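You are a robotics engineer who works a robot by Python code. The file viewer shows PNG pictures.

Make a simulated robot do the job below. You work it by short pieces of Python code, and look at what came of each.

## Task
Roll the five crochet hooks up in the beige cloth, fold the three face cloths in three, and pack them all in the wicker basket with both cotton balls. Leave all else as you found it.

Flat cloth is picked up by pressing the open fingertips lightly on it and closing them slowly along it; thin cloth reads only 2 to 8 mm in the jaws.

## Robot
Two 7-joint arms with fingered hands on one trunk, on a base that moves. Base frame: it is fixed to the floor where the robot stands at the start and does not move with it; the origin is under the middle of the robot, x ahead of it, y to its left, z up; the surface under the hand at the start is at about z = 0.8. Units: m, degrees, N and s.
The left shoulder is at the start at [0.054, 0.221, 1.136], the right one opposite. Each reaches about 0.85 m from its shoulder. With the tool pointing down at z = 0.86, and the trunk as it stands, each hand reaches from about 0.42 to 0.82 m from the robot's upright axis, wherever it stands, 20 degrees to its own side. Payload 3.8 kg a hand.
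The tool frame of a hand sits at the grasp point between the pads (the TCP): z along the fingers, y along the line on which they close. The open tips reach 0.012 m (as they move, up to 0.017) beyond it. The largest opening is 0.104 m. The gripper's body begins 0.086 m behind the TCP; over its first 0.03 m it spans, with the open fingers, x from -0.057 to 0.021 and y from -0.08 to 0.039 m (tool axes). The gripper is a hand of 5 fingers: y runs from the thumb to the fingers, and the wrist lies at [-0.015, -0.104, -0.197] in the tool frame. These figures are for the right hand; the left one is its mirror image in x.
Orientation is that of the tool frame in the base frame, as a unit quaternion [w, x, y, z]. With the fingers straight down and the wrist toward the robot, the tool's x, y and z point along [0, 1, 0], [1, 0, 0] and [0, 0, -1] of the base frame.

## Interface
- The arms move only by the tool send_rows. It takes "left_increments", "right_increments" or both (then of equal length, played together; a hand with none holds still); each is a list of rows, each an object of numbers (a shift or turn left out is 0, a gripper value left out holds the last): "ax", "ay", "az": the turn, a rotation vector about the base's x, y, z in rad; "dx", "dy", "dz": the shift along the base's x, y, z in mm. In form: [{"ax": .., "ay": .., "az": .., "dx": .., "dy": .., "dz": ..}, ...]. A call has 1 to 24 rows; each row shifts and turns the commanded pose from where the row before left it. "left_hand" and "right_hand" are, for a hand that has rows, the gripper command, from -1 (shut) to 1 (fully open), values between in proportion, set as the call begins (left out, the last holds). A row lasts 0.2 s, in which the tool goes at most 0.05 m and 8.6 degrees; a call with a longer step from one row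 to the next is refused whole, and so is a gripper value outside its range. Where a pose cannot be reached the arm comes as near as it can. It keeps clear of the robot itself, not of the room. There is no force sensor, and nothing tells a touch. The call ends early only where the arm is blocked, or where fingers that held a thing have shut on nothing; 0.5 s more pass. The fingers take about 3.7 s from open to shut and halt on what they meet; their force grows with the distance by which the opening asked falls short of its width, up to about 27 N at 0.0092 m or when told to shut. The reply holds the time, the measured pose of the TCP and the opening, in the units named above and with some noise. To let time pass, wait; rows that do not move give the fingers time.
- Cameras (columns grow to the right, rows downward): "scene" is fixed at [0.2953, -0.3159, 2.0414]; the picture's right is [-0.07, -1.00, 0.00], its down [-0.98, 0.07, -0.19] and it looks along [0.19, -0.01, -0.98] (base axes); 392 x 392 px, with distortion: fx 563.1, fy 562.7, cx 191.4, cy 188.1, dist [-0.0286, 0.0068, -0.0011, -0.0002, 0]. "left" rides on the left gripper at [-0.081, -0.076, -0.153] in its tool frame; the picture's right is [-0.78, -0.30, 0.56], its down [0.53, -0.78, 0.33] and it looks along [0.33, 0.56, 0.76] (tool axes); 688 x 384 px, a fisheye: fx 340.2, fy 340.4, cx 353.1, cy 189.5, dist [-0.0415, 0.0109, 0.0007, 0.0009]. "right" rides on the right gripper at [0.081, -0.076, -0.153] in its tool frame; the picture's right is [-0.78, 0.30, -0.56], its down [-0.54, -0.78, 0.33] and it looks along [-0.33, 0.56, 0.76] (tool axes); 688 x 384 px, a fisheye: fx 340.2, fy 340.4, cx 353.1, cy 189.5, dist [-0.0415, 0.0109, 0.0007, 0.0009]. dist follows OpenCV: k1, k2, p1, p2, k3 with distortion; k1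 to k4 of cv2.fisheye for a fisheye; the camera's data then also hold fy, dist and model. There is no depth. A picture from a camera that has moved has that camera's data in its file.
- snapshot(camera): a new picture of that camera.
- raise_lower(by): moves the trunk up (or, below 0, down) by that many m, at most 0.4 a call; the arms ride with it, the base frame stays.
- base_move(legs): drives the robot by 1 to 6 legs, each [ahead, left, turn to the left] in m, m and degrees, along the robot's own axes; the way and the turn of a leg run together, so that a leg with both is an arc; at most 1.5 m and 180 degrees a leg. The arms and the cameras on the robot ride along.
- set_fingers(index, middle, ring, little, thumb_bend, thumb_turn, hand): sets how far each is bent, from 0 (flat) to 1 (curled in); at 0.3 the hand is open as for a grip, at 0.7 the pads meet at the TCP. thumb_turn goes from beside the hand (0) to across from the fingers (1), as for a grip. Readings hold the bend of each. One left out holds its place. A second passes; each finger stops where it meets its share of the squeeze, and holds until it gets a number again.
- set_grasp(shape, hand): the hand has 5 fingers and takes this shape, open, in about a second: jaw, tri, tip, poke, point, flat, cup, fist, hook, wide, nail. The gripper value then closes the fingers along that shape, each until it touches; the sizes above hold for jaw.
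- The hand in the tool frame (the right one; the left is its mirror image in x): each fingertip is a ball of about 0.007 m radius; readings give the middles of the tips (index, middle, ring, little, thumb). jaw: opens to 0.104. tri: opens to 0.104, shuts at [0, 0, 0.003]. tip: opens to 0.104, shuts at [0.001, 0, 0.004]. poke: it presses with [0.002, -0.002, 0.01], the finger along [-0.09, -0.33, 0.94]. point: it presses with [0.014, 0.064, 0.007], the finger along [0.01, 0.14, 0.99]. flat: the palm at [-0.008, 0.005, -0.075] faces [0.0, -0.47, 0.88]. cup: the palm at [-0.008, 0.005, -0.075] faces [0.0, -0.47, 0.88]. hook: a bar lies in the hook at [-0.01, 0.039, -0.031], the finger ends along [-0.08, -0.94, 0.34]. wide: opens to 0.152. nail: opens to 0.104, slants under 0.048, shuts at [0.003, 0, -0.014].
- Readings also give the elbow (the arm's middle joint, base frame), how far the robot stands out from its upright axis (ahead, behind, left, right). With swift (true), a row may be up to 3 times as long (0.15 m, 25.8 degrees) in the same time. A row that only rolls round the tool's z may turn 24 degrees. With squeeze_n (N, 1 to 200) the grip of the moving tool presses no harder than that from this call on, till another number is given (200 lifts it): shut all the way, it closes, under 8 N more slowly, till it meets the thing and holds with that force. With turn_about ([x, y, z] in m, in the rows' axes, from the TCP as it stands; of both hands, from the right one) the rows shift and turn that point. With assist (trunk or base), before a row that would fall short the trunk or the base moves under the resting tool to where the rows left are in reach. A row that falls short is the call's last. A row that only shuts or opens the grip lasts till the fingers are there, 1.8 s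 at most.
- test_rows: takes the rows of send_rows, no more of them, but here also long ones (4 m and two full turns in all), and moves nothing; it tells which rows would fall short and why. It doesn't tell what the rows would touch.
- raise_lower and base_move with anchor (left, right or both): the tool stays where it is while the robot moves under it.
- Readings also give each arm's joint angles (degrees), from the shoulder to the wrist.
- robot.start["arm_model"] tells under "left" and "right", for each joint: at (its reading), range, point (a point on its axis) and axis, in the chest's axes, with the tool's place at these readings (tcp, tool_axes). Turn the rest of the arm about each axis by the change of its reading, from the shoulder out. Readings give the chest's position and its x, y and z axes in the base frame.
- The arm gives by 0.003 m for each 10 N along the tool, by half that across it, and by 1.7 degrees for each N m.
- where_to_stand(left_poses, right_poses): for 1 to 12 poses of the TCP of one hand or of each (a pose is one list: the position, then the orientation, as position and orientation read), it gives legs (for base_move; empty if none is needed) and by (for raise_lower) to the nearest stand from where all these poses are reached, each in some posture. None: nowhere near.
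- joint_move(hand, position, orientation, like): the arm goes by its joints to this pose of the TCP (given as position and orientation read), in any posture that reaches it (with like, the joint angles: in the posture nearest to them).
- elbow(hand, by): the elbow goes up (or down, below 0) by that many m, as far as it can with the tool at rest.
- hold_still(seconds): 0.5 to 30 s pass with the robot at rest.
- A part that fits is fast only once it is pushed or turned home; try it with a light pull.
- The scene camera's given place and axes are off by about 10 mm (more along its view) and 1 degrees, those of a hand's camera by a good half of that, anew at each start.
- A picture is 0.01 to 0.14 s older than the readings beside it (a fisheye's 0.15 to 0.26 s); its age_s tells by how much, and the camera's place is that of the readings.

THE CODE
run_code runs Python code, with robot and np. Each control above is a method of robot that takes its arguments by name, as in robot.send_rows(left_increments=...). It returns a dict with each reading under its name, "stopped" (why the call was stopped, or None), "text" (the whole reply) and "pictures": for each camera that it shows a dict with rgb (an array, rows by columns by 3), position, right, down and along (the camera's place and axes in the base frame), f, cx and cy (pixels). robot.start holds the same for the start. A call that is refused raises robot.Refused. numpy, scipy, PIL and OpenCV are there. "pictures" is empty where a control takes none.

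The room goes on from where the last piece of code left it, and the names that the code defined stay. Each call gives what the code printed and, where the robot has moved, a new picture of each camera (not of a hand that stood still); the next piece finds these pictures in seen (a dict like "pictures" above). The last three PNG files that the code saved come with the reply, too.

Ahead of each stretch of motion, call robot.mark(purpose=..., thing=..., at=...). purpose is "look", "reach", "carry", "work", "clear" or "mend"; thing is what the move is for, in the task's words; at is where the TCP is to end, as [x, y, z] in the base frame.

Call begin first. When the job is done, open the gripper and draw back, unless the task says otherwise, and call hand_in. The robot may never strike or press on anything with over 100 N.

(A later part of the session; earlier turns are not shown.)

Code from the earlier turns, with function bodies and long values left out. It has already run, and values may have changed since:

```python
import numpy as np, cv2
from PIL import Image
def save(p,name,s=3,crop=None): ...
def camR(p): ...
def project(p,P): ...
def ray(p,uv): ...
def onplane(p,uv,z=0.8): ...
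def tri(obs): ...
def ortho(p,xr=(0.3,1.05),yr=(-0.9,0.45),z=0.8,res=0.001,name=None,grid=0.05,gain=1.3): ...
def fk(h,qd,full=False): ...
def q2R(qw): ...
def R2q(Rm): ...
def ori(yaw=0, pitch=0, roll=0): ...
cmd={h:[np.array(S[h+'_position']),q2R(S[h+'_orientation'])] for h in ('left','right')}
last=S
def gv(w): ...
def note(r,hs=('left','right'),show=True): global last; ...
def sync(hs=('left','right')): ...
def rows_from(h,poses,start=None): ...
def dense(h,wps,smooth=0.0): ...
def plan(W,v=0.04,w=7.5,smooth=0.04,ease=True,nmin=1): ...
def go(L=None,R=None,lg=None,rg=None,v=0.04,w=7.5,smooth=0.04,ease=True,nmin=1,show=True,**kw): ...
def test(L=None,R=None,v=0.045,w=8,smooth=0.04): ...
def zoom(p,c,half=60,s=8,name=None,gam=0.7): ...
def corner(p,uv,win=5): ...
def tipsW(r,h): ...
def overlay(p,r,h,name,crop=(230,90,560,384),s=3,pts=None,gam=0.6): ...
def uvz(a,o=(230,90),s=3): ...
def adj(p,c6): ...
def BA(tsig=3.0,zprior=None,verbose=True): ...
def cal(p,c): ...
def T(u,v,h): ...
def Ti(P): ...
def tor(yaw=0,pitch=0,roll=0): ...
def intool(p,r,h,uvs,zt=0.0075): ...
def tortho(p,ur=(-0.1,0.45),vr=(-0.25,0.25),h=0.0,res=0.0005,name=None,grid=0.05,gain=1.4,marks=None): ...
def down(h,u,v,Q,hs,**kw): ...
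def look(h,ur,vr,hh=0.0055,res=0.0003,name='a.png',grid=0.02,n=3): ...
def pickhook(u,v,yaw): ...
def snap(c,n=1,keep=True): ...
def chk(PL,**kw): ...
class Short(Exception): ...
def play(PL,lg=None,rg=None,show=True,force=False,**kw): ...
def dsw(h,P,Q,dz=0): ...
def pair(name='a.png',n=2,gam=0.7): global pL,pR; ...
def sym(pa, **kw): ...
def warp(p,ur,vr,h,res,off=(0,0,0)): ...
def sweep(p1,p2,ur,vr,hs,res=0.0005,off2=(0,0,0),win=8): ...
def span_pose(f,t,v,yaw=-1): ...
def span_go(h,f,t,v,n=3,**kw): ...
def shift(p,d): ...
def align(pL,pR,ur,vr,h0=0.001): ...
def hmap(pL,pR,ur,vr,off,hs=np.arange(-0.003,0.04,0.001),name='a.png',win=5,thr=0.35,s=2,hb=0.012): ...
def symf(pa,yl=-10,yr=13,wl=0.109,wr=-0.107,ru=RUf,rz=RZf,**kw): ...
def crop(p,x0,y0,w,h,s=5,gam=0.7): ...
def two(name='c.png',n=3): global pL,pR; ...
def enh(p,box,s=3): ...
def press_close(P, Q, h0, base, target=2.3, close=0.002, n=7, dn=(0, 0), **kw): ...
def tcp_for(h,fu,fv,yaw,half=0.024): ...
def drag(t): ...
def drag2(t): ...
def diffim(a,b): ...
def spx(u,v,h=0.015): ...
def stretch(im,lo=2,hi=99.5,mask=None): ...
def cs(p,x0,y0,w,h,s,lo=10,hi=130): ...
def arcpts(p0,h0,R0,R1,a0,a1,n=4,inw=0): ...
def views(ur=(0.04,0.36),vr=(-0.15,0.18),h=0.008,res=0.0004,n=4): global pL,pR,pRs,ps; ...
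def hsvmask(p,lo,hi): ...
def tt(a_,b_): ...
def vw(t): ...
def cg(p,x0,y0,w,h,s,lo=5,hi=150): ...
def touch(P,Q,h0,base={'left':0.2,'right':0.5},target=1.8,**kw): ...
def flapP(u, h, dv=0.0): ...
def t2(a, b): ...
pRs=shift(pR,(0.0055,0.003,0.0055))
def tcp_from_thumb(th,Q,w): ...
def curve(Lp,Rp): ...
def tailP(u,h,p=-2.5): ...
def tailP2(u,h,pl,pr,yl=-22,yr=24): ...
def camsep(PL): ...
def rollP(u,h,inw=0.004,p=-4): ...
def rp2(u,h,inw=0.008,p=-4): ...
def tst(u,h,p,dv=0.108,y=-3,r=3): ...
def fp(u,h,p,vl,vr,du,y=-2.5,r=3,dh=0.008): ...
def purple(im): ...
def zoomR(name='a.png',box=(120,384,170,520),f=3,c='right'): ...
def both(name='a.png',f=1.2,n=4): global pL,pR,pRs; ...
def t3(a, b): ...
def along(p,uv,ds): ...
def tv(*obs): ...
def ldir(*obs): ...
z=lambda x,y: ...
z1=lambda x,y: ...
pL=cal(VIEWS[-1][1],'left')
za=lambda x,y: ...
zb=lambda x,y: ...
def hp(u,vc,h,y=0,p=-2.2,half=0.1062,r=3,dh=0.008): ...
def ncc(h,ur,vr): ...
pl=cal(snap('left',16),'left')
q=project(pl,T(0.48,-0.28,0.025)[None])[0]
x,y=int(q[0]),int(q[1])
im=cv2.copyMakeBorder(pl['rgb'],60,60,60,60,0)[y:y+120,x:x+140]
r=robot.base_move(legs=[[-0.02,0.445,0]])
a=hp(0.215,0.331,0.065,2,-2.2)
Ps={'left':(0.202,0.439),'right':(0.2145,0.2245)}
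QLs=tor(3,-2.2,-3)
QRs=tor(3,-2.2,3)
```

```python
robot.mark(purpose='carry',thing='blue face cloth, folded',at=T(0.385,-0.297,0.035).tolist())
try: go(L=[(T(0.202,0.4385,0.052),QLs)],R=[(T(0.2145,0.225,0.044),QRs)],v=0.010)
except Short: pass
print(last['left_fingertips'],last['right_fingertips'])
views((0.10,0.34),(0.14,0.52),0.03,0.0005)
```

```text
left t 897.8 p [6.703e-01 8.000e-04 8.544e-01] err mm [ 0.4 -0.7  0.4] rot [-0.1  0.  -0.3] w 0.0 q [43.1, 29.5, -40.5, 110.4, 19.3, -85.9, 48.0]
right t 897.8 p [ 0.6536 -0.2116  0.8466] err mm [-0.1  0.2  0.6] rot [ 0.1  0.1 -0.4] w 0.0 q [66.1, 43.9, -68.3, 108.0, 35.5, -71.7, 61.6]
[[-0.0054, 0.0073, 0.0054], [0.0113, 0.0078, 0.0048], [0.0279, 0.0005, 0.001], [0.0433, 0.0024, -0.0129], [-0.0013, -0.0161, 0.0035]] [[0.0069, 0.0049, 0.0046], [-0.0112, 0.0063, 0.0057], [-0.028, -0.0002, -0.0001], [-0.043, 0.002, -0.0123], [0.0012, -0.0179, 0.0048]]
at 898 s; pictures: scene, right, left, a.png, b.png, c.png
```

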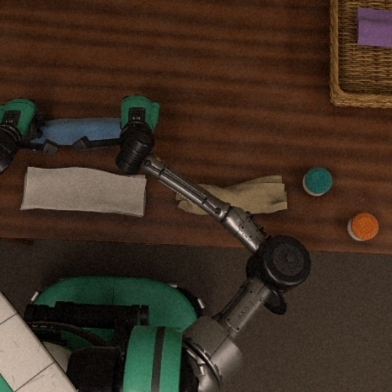

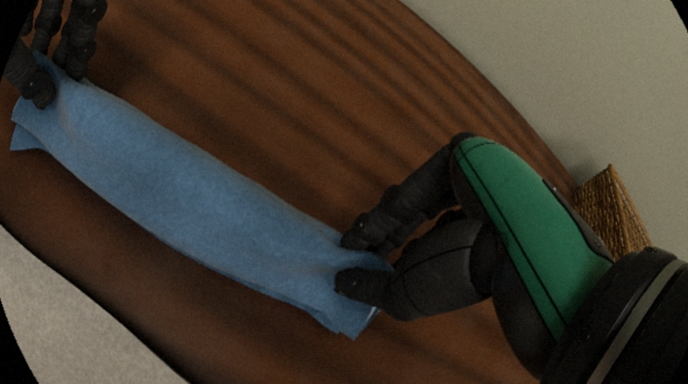

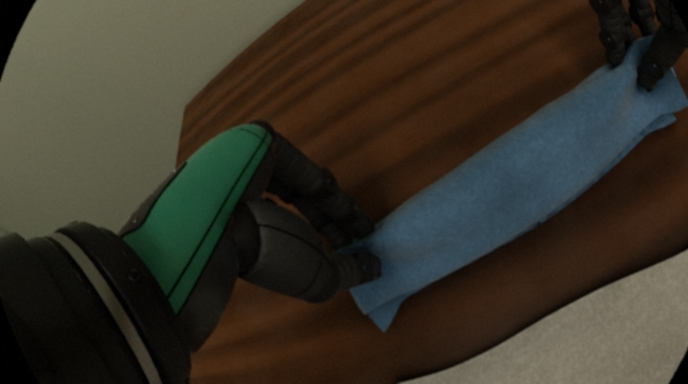

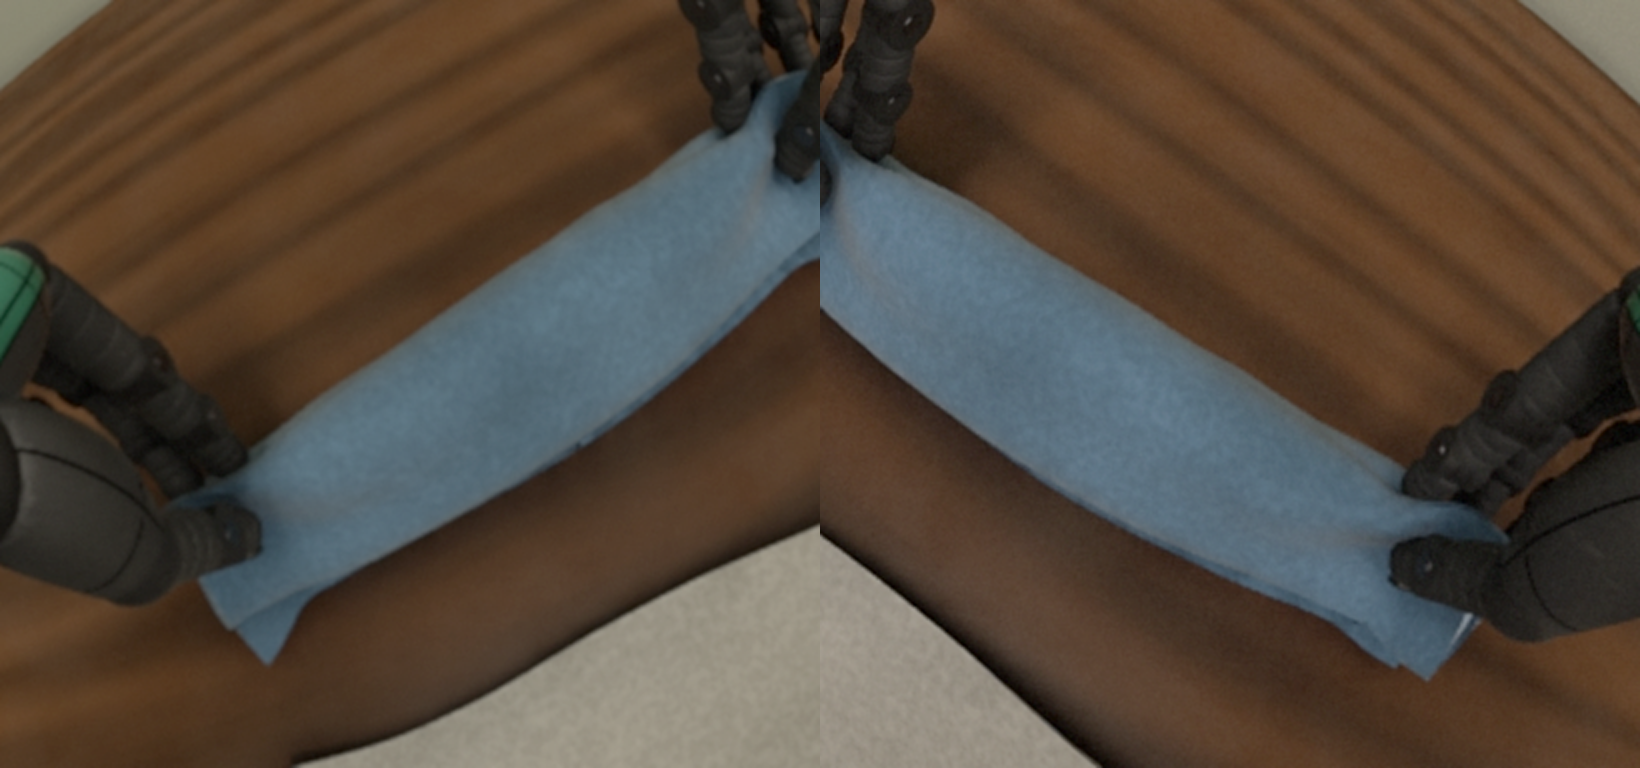

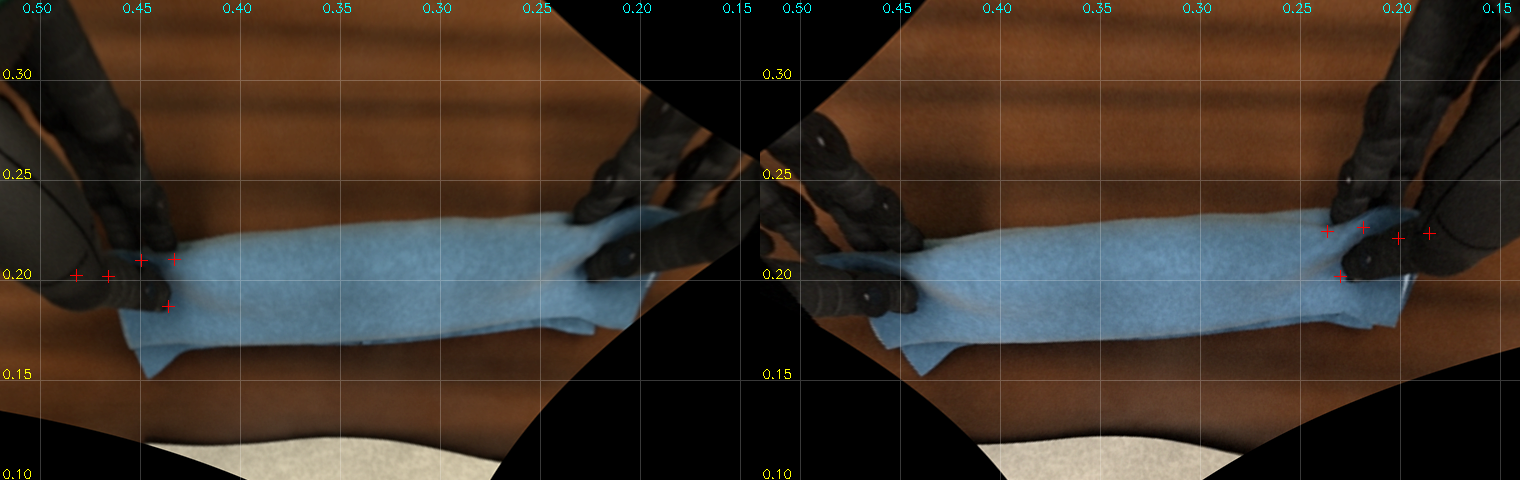

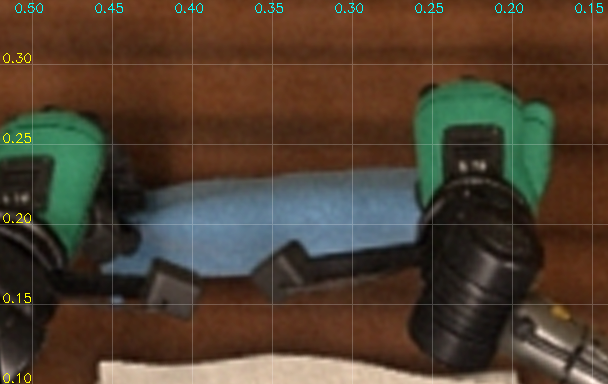

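```python
try: go(L=[(T(0.205,0.4385,0.092),tor(3,-4,-3))],R=[(T(0.2165,0.225,0.084),tor(3,-4,3))],v=0.012)
except Short: pass
print(last['left_fingertips'],last['right_fingertips'])
views((0.10,0.34),(0.14,0.52),0.07,0.0005)
```

```text
left t 899.4 p [ 0.6726 -0.      0.8943] err mm [-0.3 -1.1  0.3] rot [-0.1  0.3 -0.2] w 0.0 q [46.3, 28.8, -38.9, 112.7, 20.5, -90.2, 47.3]
right t 899.4 p [ 0.6556 -0.2123  0.8854] err mm [-0.1 -0.3 -0.6] rot [0.2 0.1 0.1] w 0.0 q [68.4, 44.7, -65.7, 110.6, 37.6, -74.6, 60.5]
[[-0.0054, 0.0073, 0.0054], [0.0113, 0.0078, 0.0048], [0.0279, 0.0005, 0.001], [0.0433, 0.0024, -0.0129], [-0.0013, -0.0161, 0.0035]] [[0.0069, 0.0049, 0.0046], [-0.0112, 0.0063, 0.0057], [-0.028, -0.0002, -0.0001], [-0.043, 0.002, -0.0123], [0.0012, -0.0179, 0.0048]]
at 899 s; pictures: scene, right, left, a.png, b.png, c.png
```

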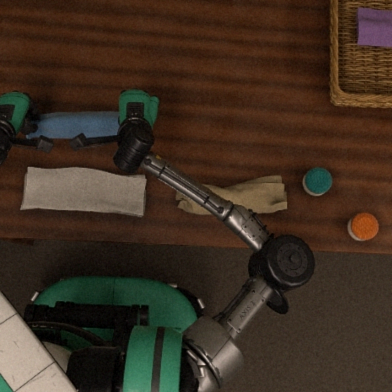

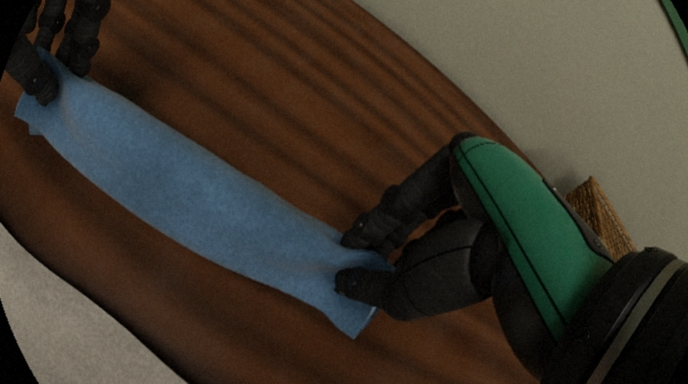

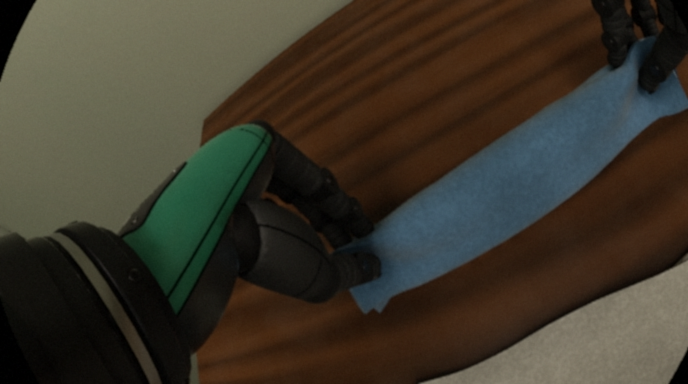

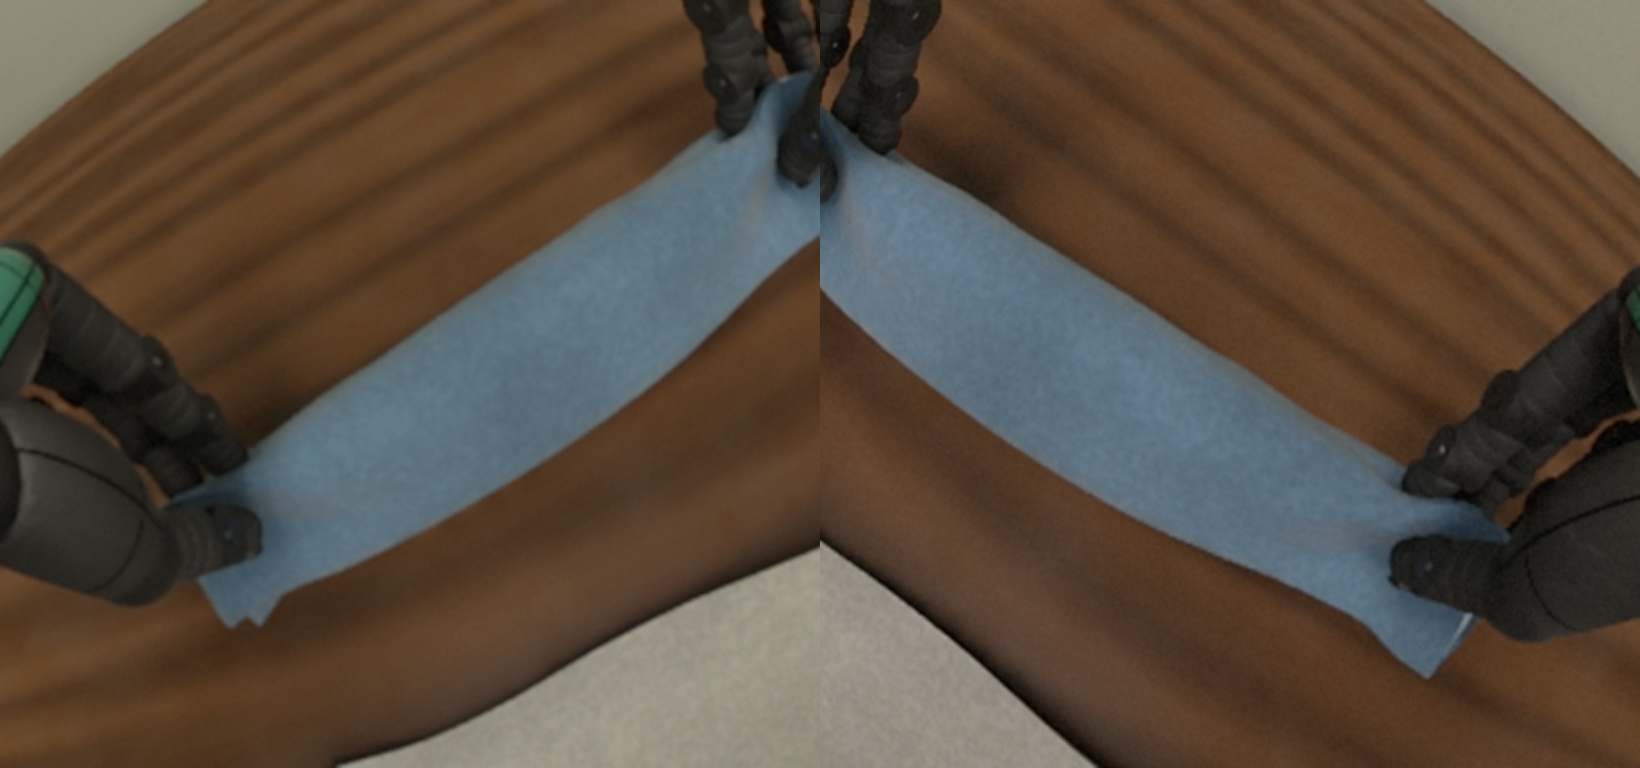

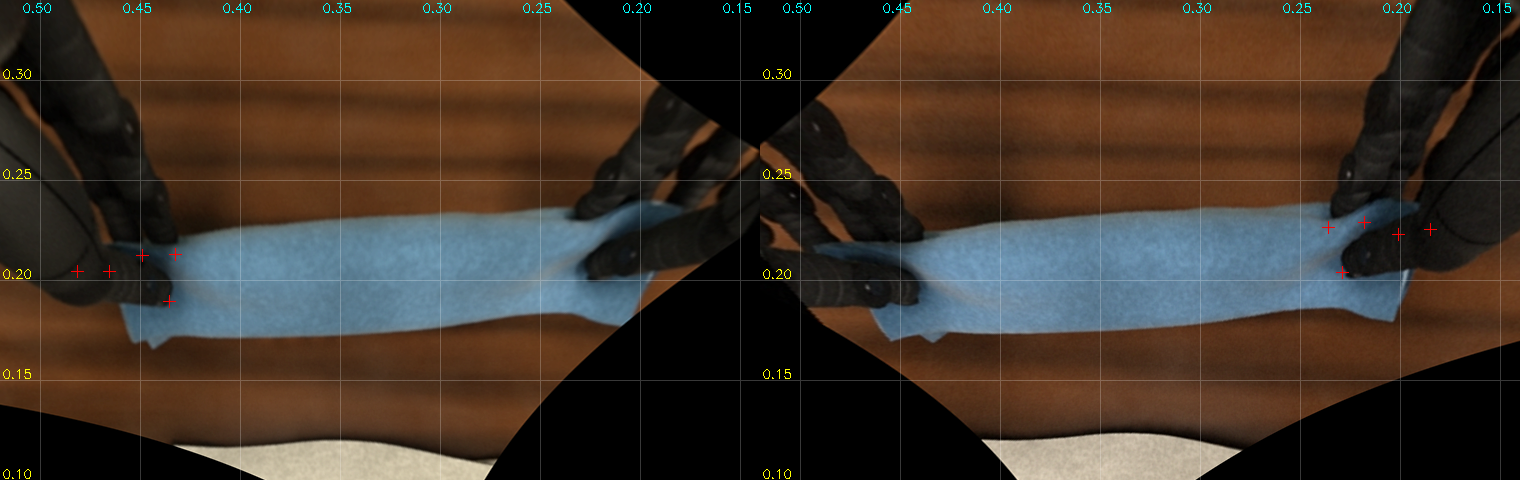

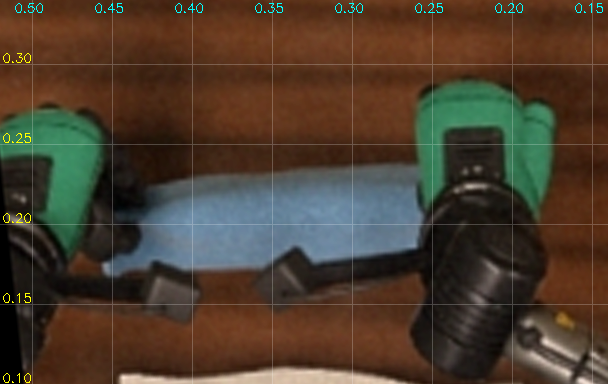

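```python
print(t2((261,627),(820+(32-50)*2,134*2)))
a=hp(0.235,0.333,0.15,2,-7); b=hp(0.315,0.336,0.19,0,-8)
go(L=[a[0],b[0]],R=[a[1],b[1]],v=0.028)
print(last['left_elbow'],last['right_elbow'])
r=robot.base_move(legs=[[0.036,-0.728,0]]); note(r,show=False); sync()
print(r['stopped'],r['robot x, y, heading'],Ti(np.r_[r['robot x, y, heading'][:2],0.8]))
for h in ('left','right'): print(h,np.round(Ti(cmd[h][0]),4),last[h+'_fingertips'])
both('a.png')
ims=[tortho(p,(0.24,0.70),(-0.70,-0.16),0.10,0.0007,None,0.05,gain=1.8,marks=[Ti(x)[:2] for h in ('left','right') for x in tipsW(last,h)]) for p in (pL,pRs)]
Image.fromarray(np.hstack(ims)).save('b.png')
```

```text
(array([0.1795, 0.4646, 0.0258]), np.float64(1.7))
left t 901.4 p [ 0.7823 -0.0114  0.9917] err mm [-0.1 -1.4 -0.3] rot [0.1 0.2 0. ] w 0.0 q [65.9, 19.4, -36.1, 88.4, 25.3, -85.8, 34.3]
right t 901.4 p [ 0.7485 -0.2229  0.9842] err mm [-0.1 -0.1  0.2] rot [0.4 0.3 0.1] w 0.0 q [80.8, 33.5, -61.7, 90.9, 42.0, -76.7, 51.4]
[0.4512, 0.227, 1.0049] [0.3711, -0.4307, 1.072]
None [0.0641, -0.7629, -6.8] [-0.2959524  -0.40016171 -0.002     ]
left [ 0.3621 -0.2835  0.1898] [[-0.0054, 0.0073, 0.0054], [0.0113, 0.0078, 0.0048], [0.0279, 0.0005, 0.001], [0.0433, 0.0024, -0.0129], [-0.0013, -0.0161, 0.0035]]
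right [ 0.359  -0.498   0.1814] [[0.0069, 0.0049, 0.0046], [-0.0112, 0.0063, 0.0057], [-0.028, -0.0002, -0.0001], [-0.043, 0.002, -0.0123], [0.0009, -0.0184, 0.0049]]
at 906 s; pictures: scene, right, left, a.png, b.png
```

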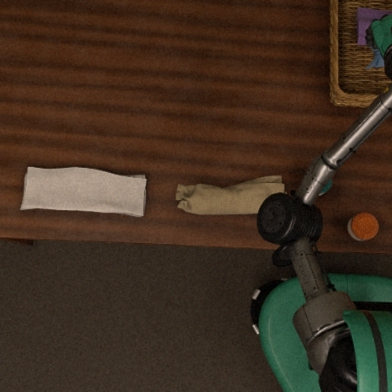

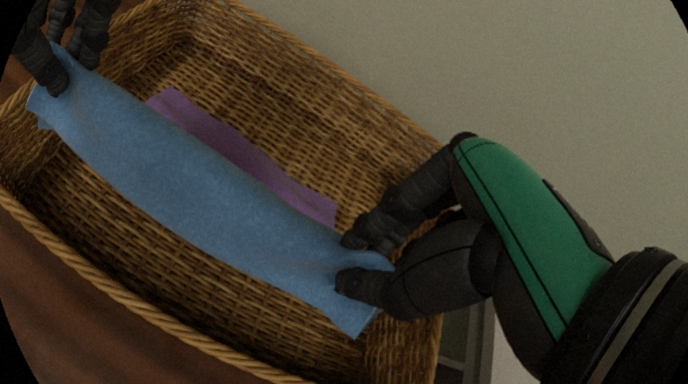

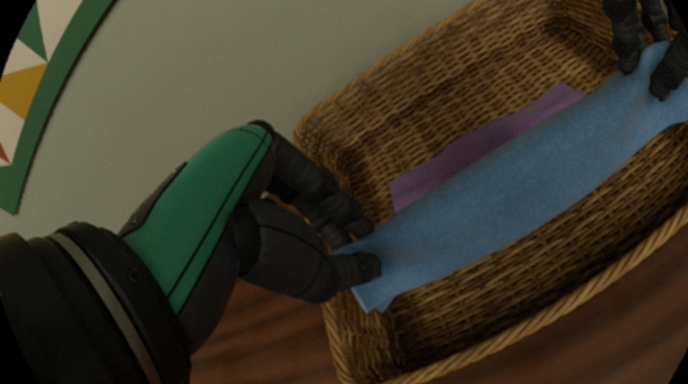

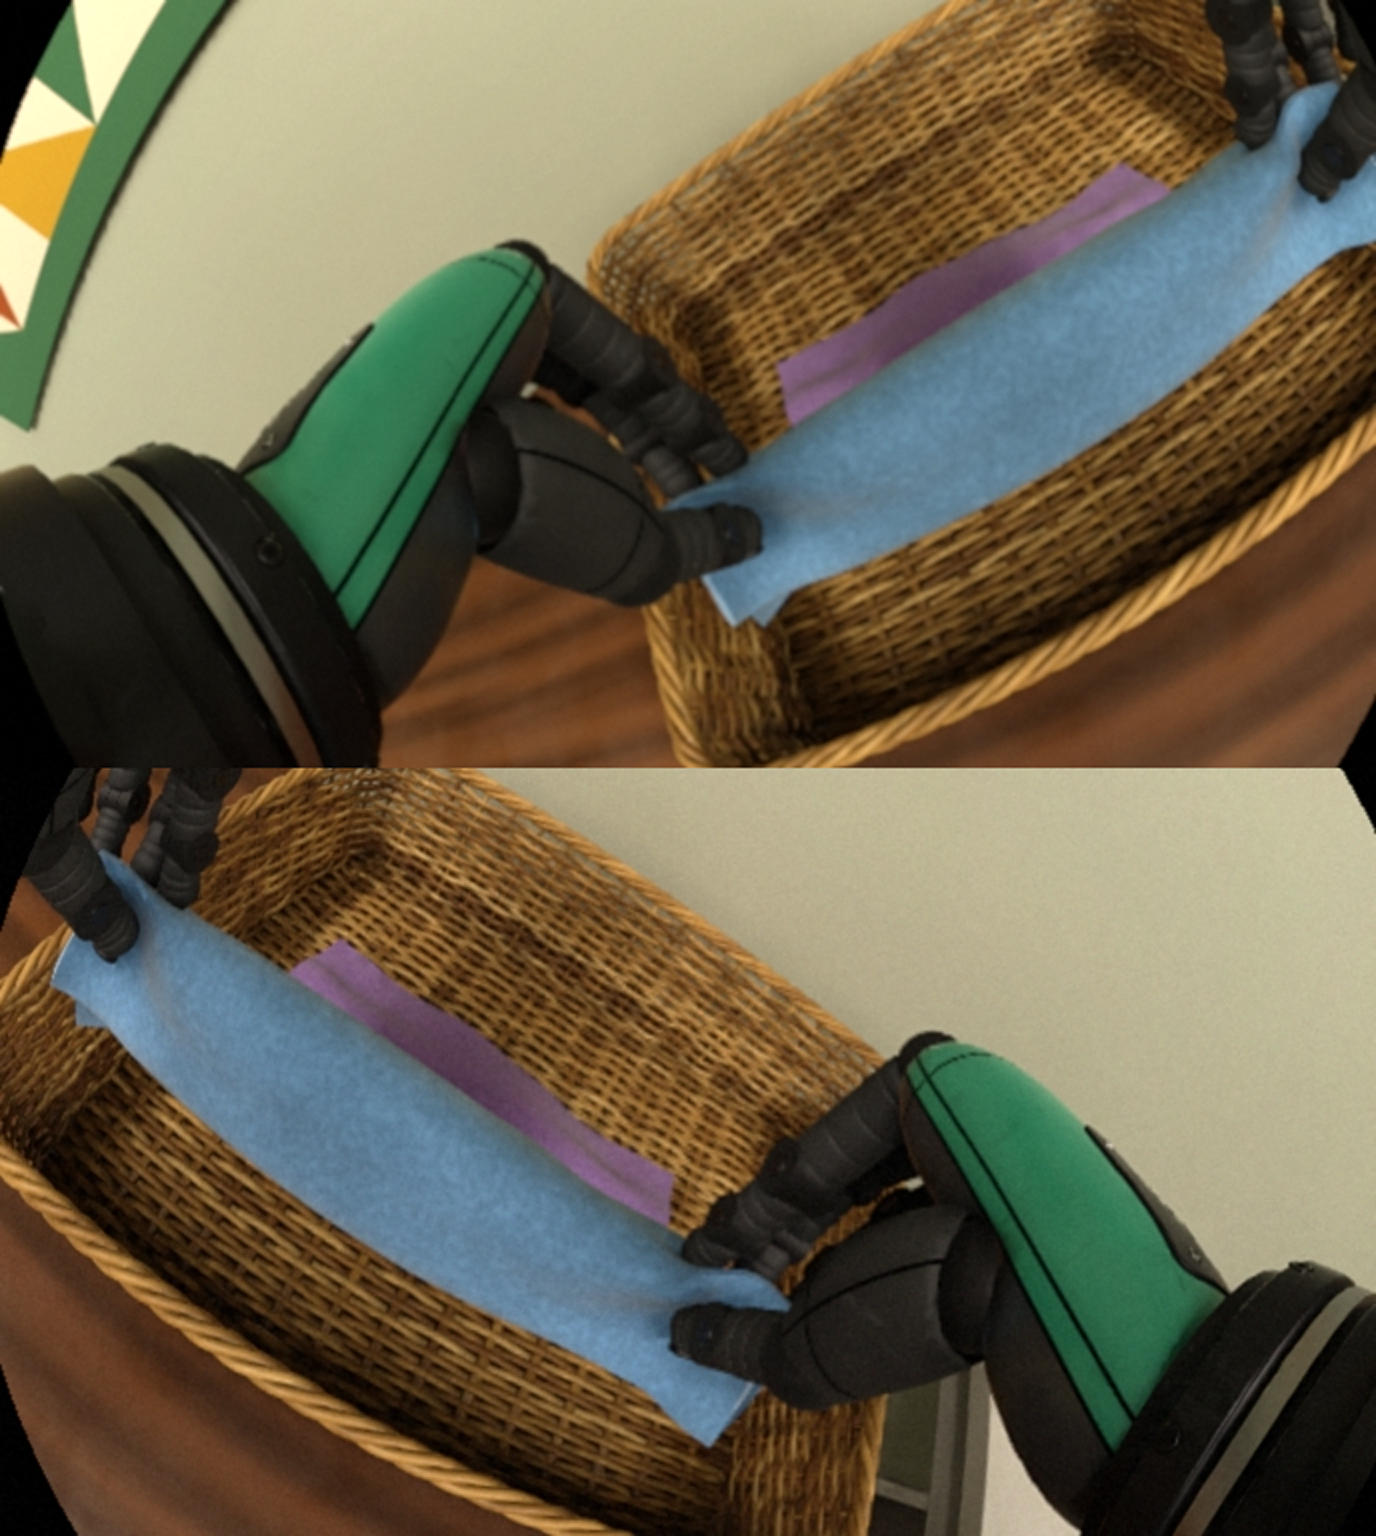

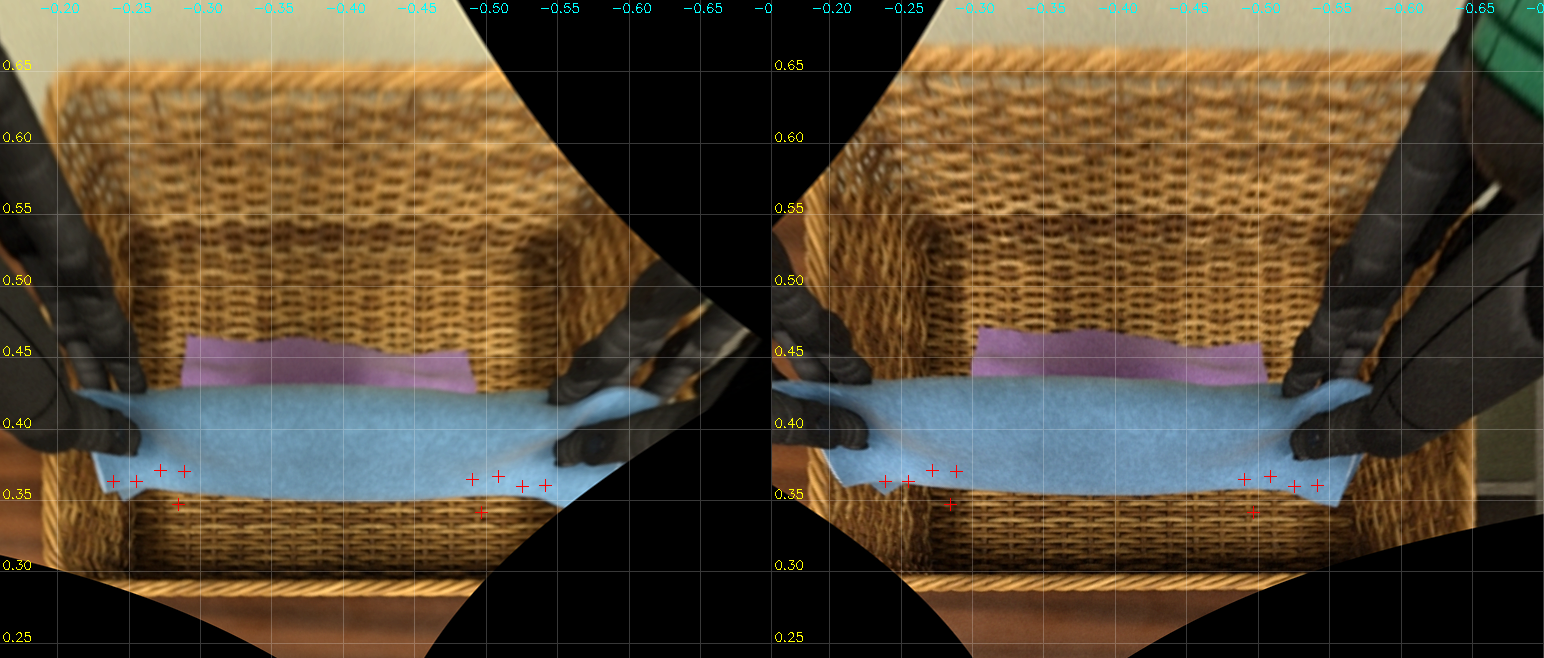

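```python
wp=[hp(0.352,-0.400,0.13,0,-5),hp(0.347,-0.402,0.092,0,-3),hp(0.366,-0.402,0.062,0,-2.5),hp(0.388,-0.402,0.042,0,-2.2)]
go(L=[w[0] for w in wp],R=[w[1] for w in wp],v=0.014,smooth=0.015)
print(last['left_elbow'])
views((0.29,0.56),(-0.60,-0.20),0.025,0.0005)
```

```text
left t 909.1 p [ 0.7564 -0.7505  0.8442] err mm [0.5 0.6 0.2] rot [-0.1 -0.1 -0. ] w 0.0 q [59.3, 14.3, -40.0, 70.8, 22.0, -69.9, 32.3]
right t 909.1 p [ 0.7219 -0.9626  0.836 ] err mm [-0.2  1.3 -0. ] rot [-0.2  0.1  0.2] w 0.0 q [71.5, 29.0, -66.3, 75.4, 38.5, -62.6, 48.6]
[0.3829, -0.525, 0.9718]
at 909 s; pictures: scene, right, left, a.png, b.png, c.png
```

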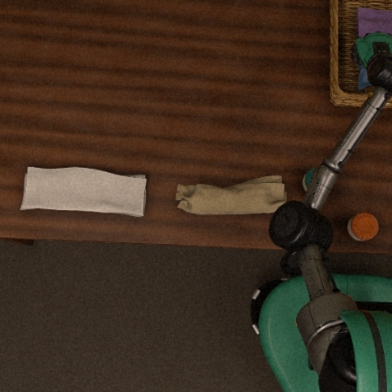

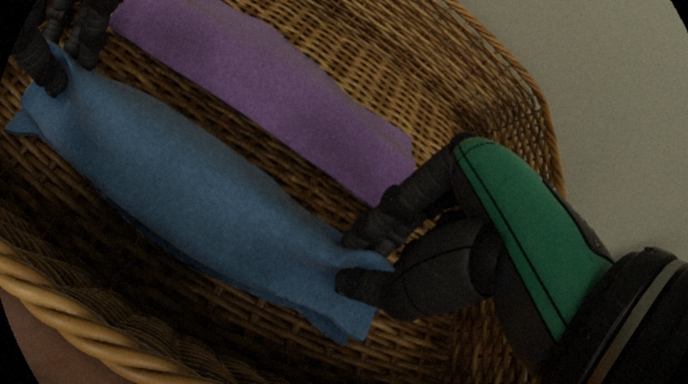

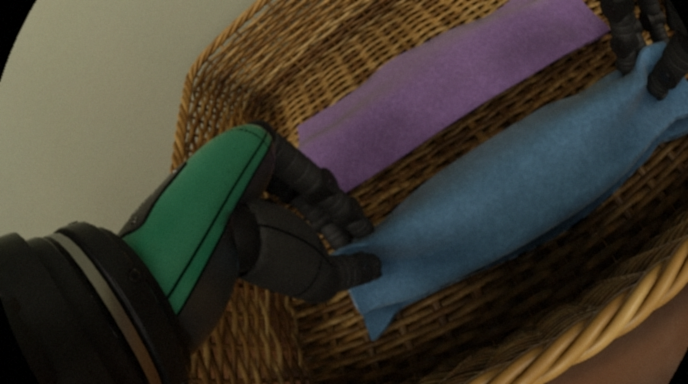

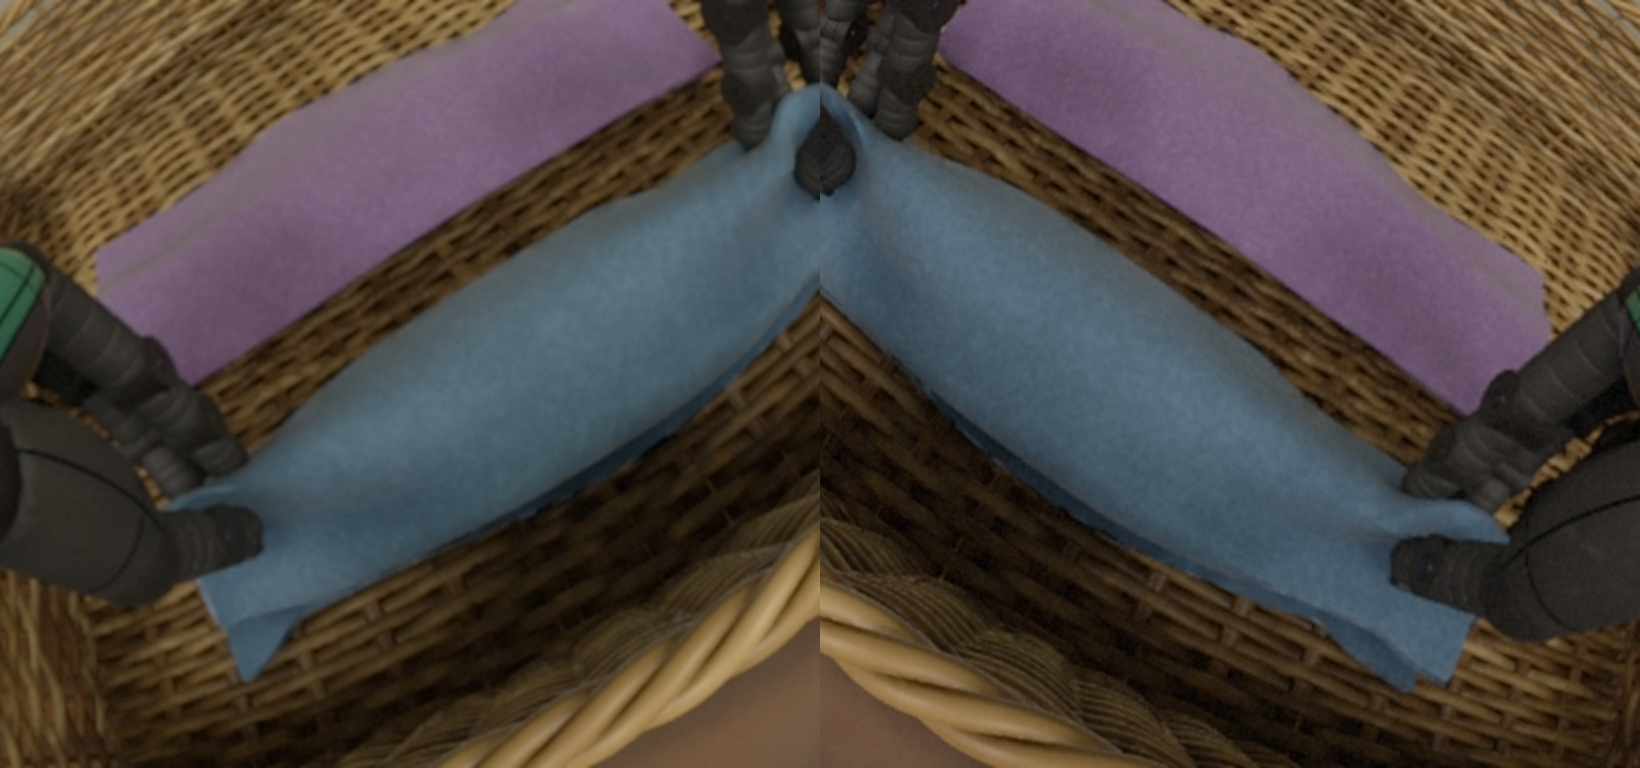

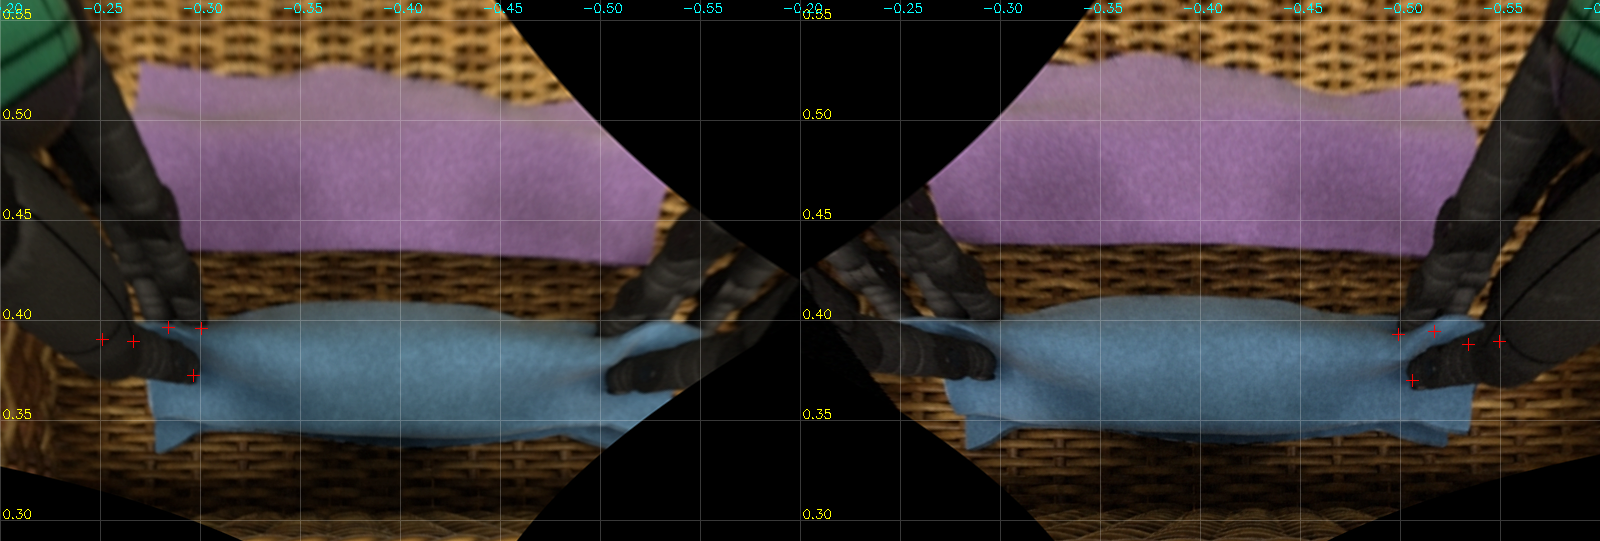

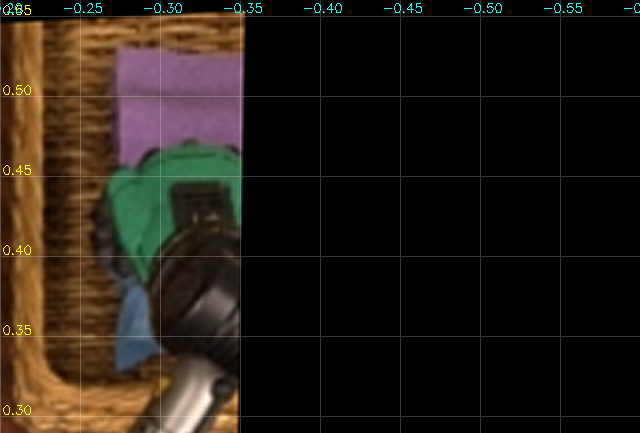

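```python
c=hp(0.385,-0.402,0.033,0,-2.2)
Pk={'left':tuple(Ti(c[0][0])[:2]),'right':tuple(Ti(c[1][0])[:2])}; Qk={'left':c[0][1],'right':c[1][1]}
H=touch(Pk,Qk,{'left':0.0305,'right':0.0225},base={'left':0.1,'right':0.1},target=1.4)
robot.mark(purpose='clear',thing='blue face cloth, folded',at=T(0.388,-0.296,0.03).tolist())
try: go(L=[(T(Pk['left'][0]+0.003,Pk['left'][1],H['left']-0.003),Qk['left'])],R=[(T(Pk['right'][0]+0.003,Pk['right'][1],H['right']-0.003),Qk['right'])],lg=gv(0.05),rg=gv(0.05),nmin=8)
except Short: pass
print(last['left_fingertips'],last['right_fingertips'])
views((0.29,0.56),(-0.60,-0.20),0.025,0.0005)
```

```text
press {'left': 0.9, 'right': 1.5} {'left': 0.0305, 'right': 0.0225}
left t 912.6 p [ 0.7553 -0.7506  0.83  ] err mm [-0.6  0.5  1. ] rot [-0. -0. -0.] w 0.05 q [58.3, 14.0, -40.3, 69.8, 21.5, -68.2, 32.4]
right t 912.6 p [ 0.7212 -0.963   0.8221] err mm [-0.9  0.9  0.5] rot [-0.1 -0.   0.2] w 0.0359 q [70.3, 28.6, -66.6, 74.5, 37.6, -61.1, 48.8]
[[-0.0061, 0.0324, 0.0037], [0.011, 0.0322, 0.0037], [0.0274, 0.0329, 0.0001], [0.0421, 0.0347, -0.0124], [0.0001, -0.0334, 0.0034]] [[0.0058, 0.0235, 0.0036], [-0.0104, 0.0228, 0.0033], [-0.0281, 0.0193, -0.0001], [-0.044, 0.0203, -0.0121], [0.0007, -0.0252, 0.0036]]
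at 913 s; pictures: scene, right, left, a.png, b.png, c.png
```

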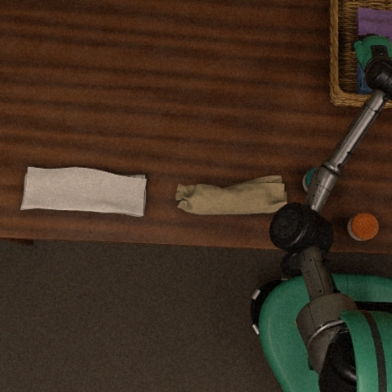

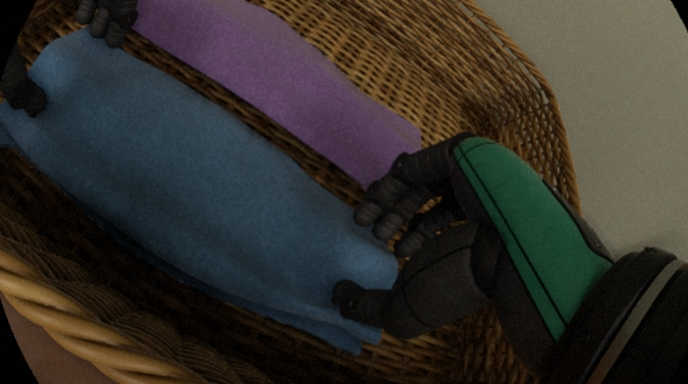

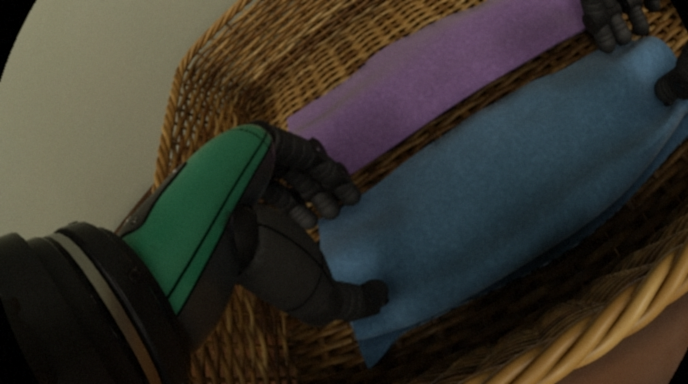

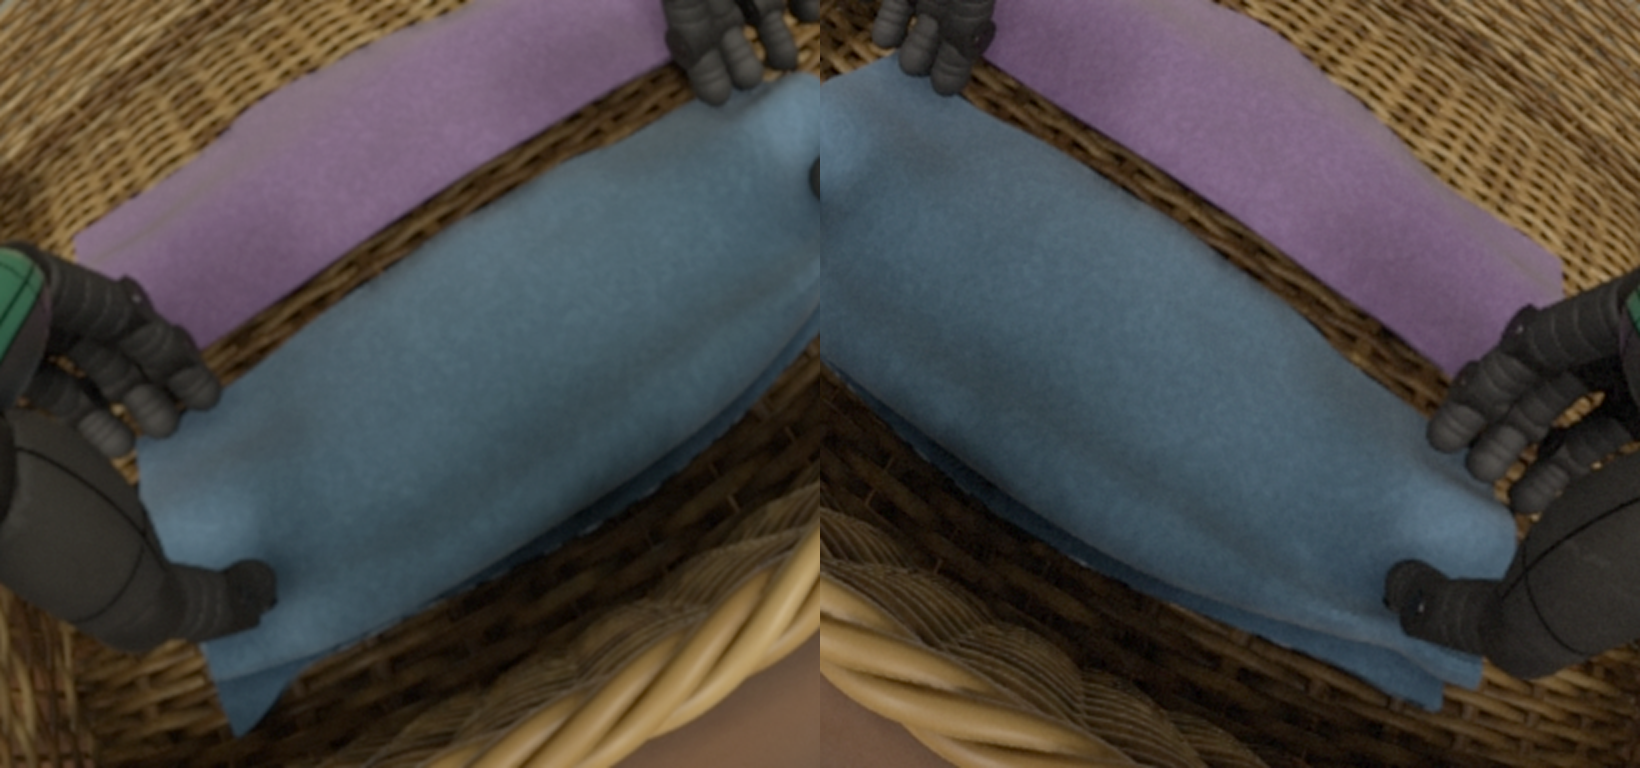

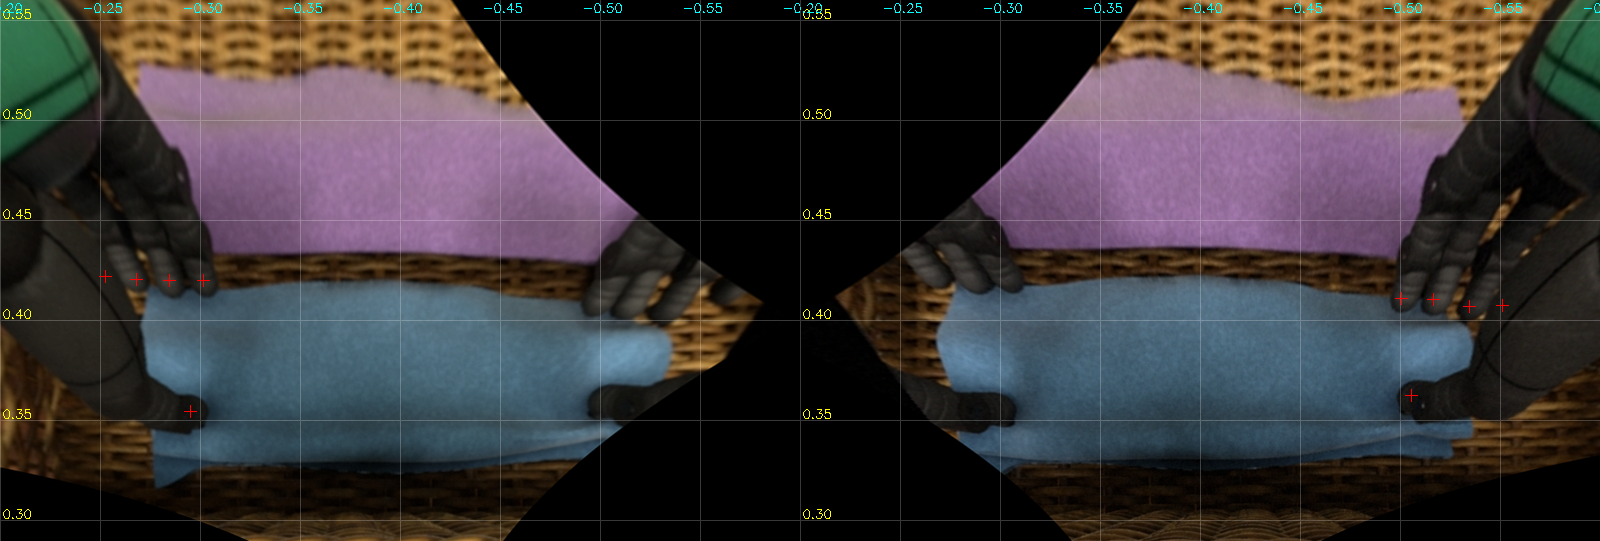

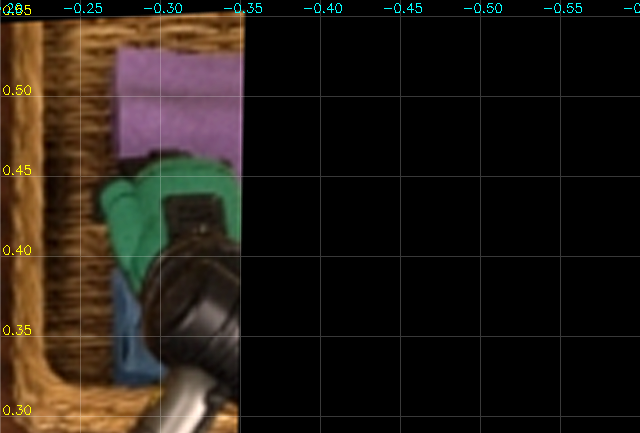

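```python
go(R=[(T(Pk['right'][0]+0.003,Pk['right'][1],H['right']-0.004),Qk['right'])],rg=gv(0.054),nmin=3)
print(last['right_fingertips'])
zoomR('b.png',(120,384,170,520))
sync()
a=hp(0.39,-0.402,0.07,0,-2.2); b=hp(0.385,-0.402,0.13,0,-4); c=hp(0.30,-0.402,0.165,0,-6)
go(L=[a[0],b[0],c[0]],R=[a[1],b[1],c[1]],v=0.03,smooth=0.025)
views((0.29,0.56),(-0.60,-0.20),0.025,0.0005)
both('a.png')
```

```text
right t 914.0 p [ 0.7215 -0.9632  0.8217] err mm [-0.6  0.7  1.1] rot [-0.2  0.1  0.2] w 0.0551 q [70.3, 28.6, -66.6, 74.3, 37.6, -61.1, 48.8]
[[0.0068, 0.0339, 0.0039], [-0.0113, 0.0335, 0.0043], [-0.0281, 0.0337, -0.0003], [-0.0426, 0.0375, -0.0112], [-0.0002, -0.0363, 0.0032]]
left t 916.1 p [ 0.6692 -0.7389  0.966 ] err mm [ 0.5  0.4 -1. ] rot [ 0.1 -0.2  0.3] w 0.0497 q [57.2, 22.8, -36.3, 103.4, 23.8, -91.8, 39.6]
right t 916.1 p [ 0.6351 -0.9521  0.9579] err mm [ 0.3  0.  -1.1] rot [-0.   0.1 -0.3] w 0.0548 q [75.1, 42.1, -61.5, 106.9, 41.3, -81.0, 58.4]
at 916 s; pictures: scene, right, left, b.png, c.png, a.png
```

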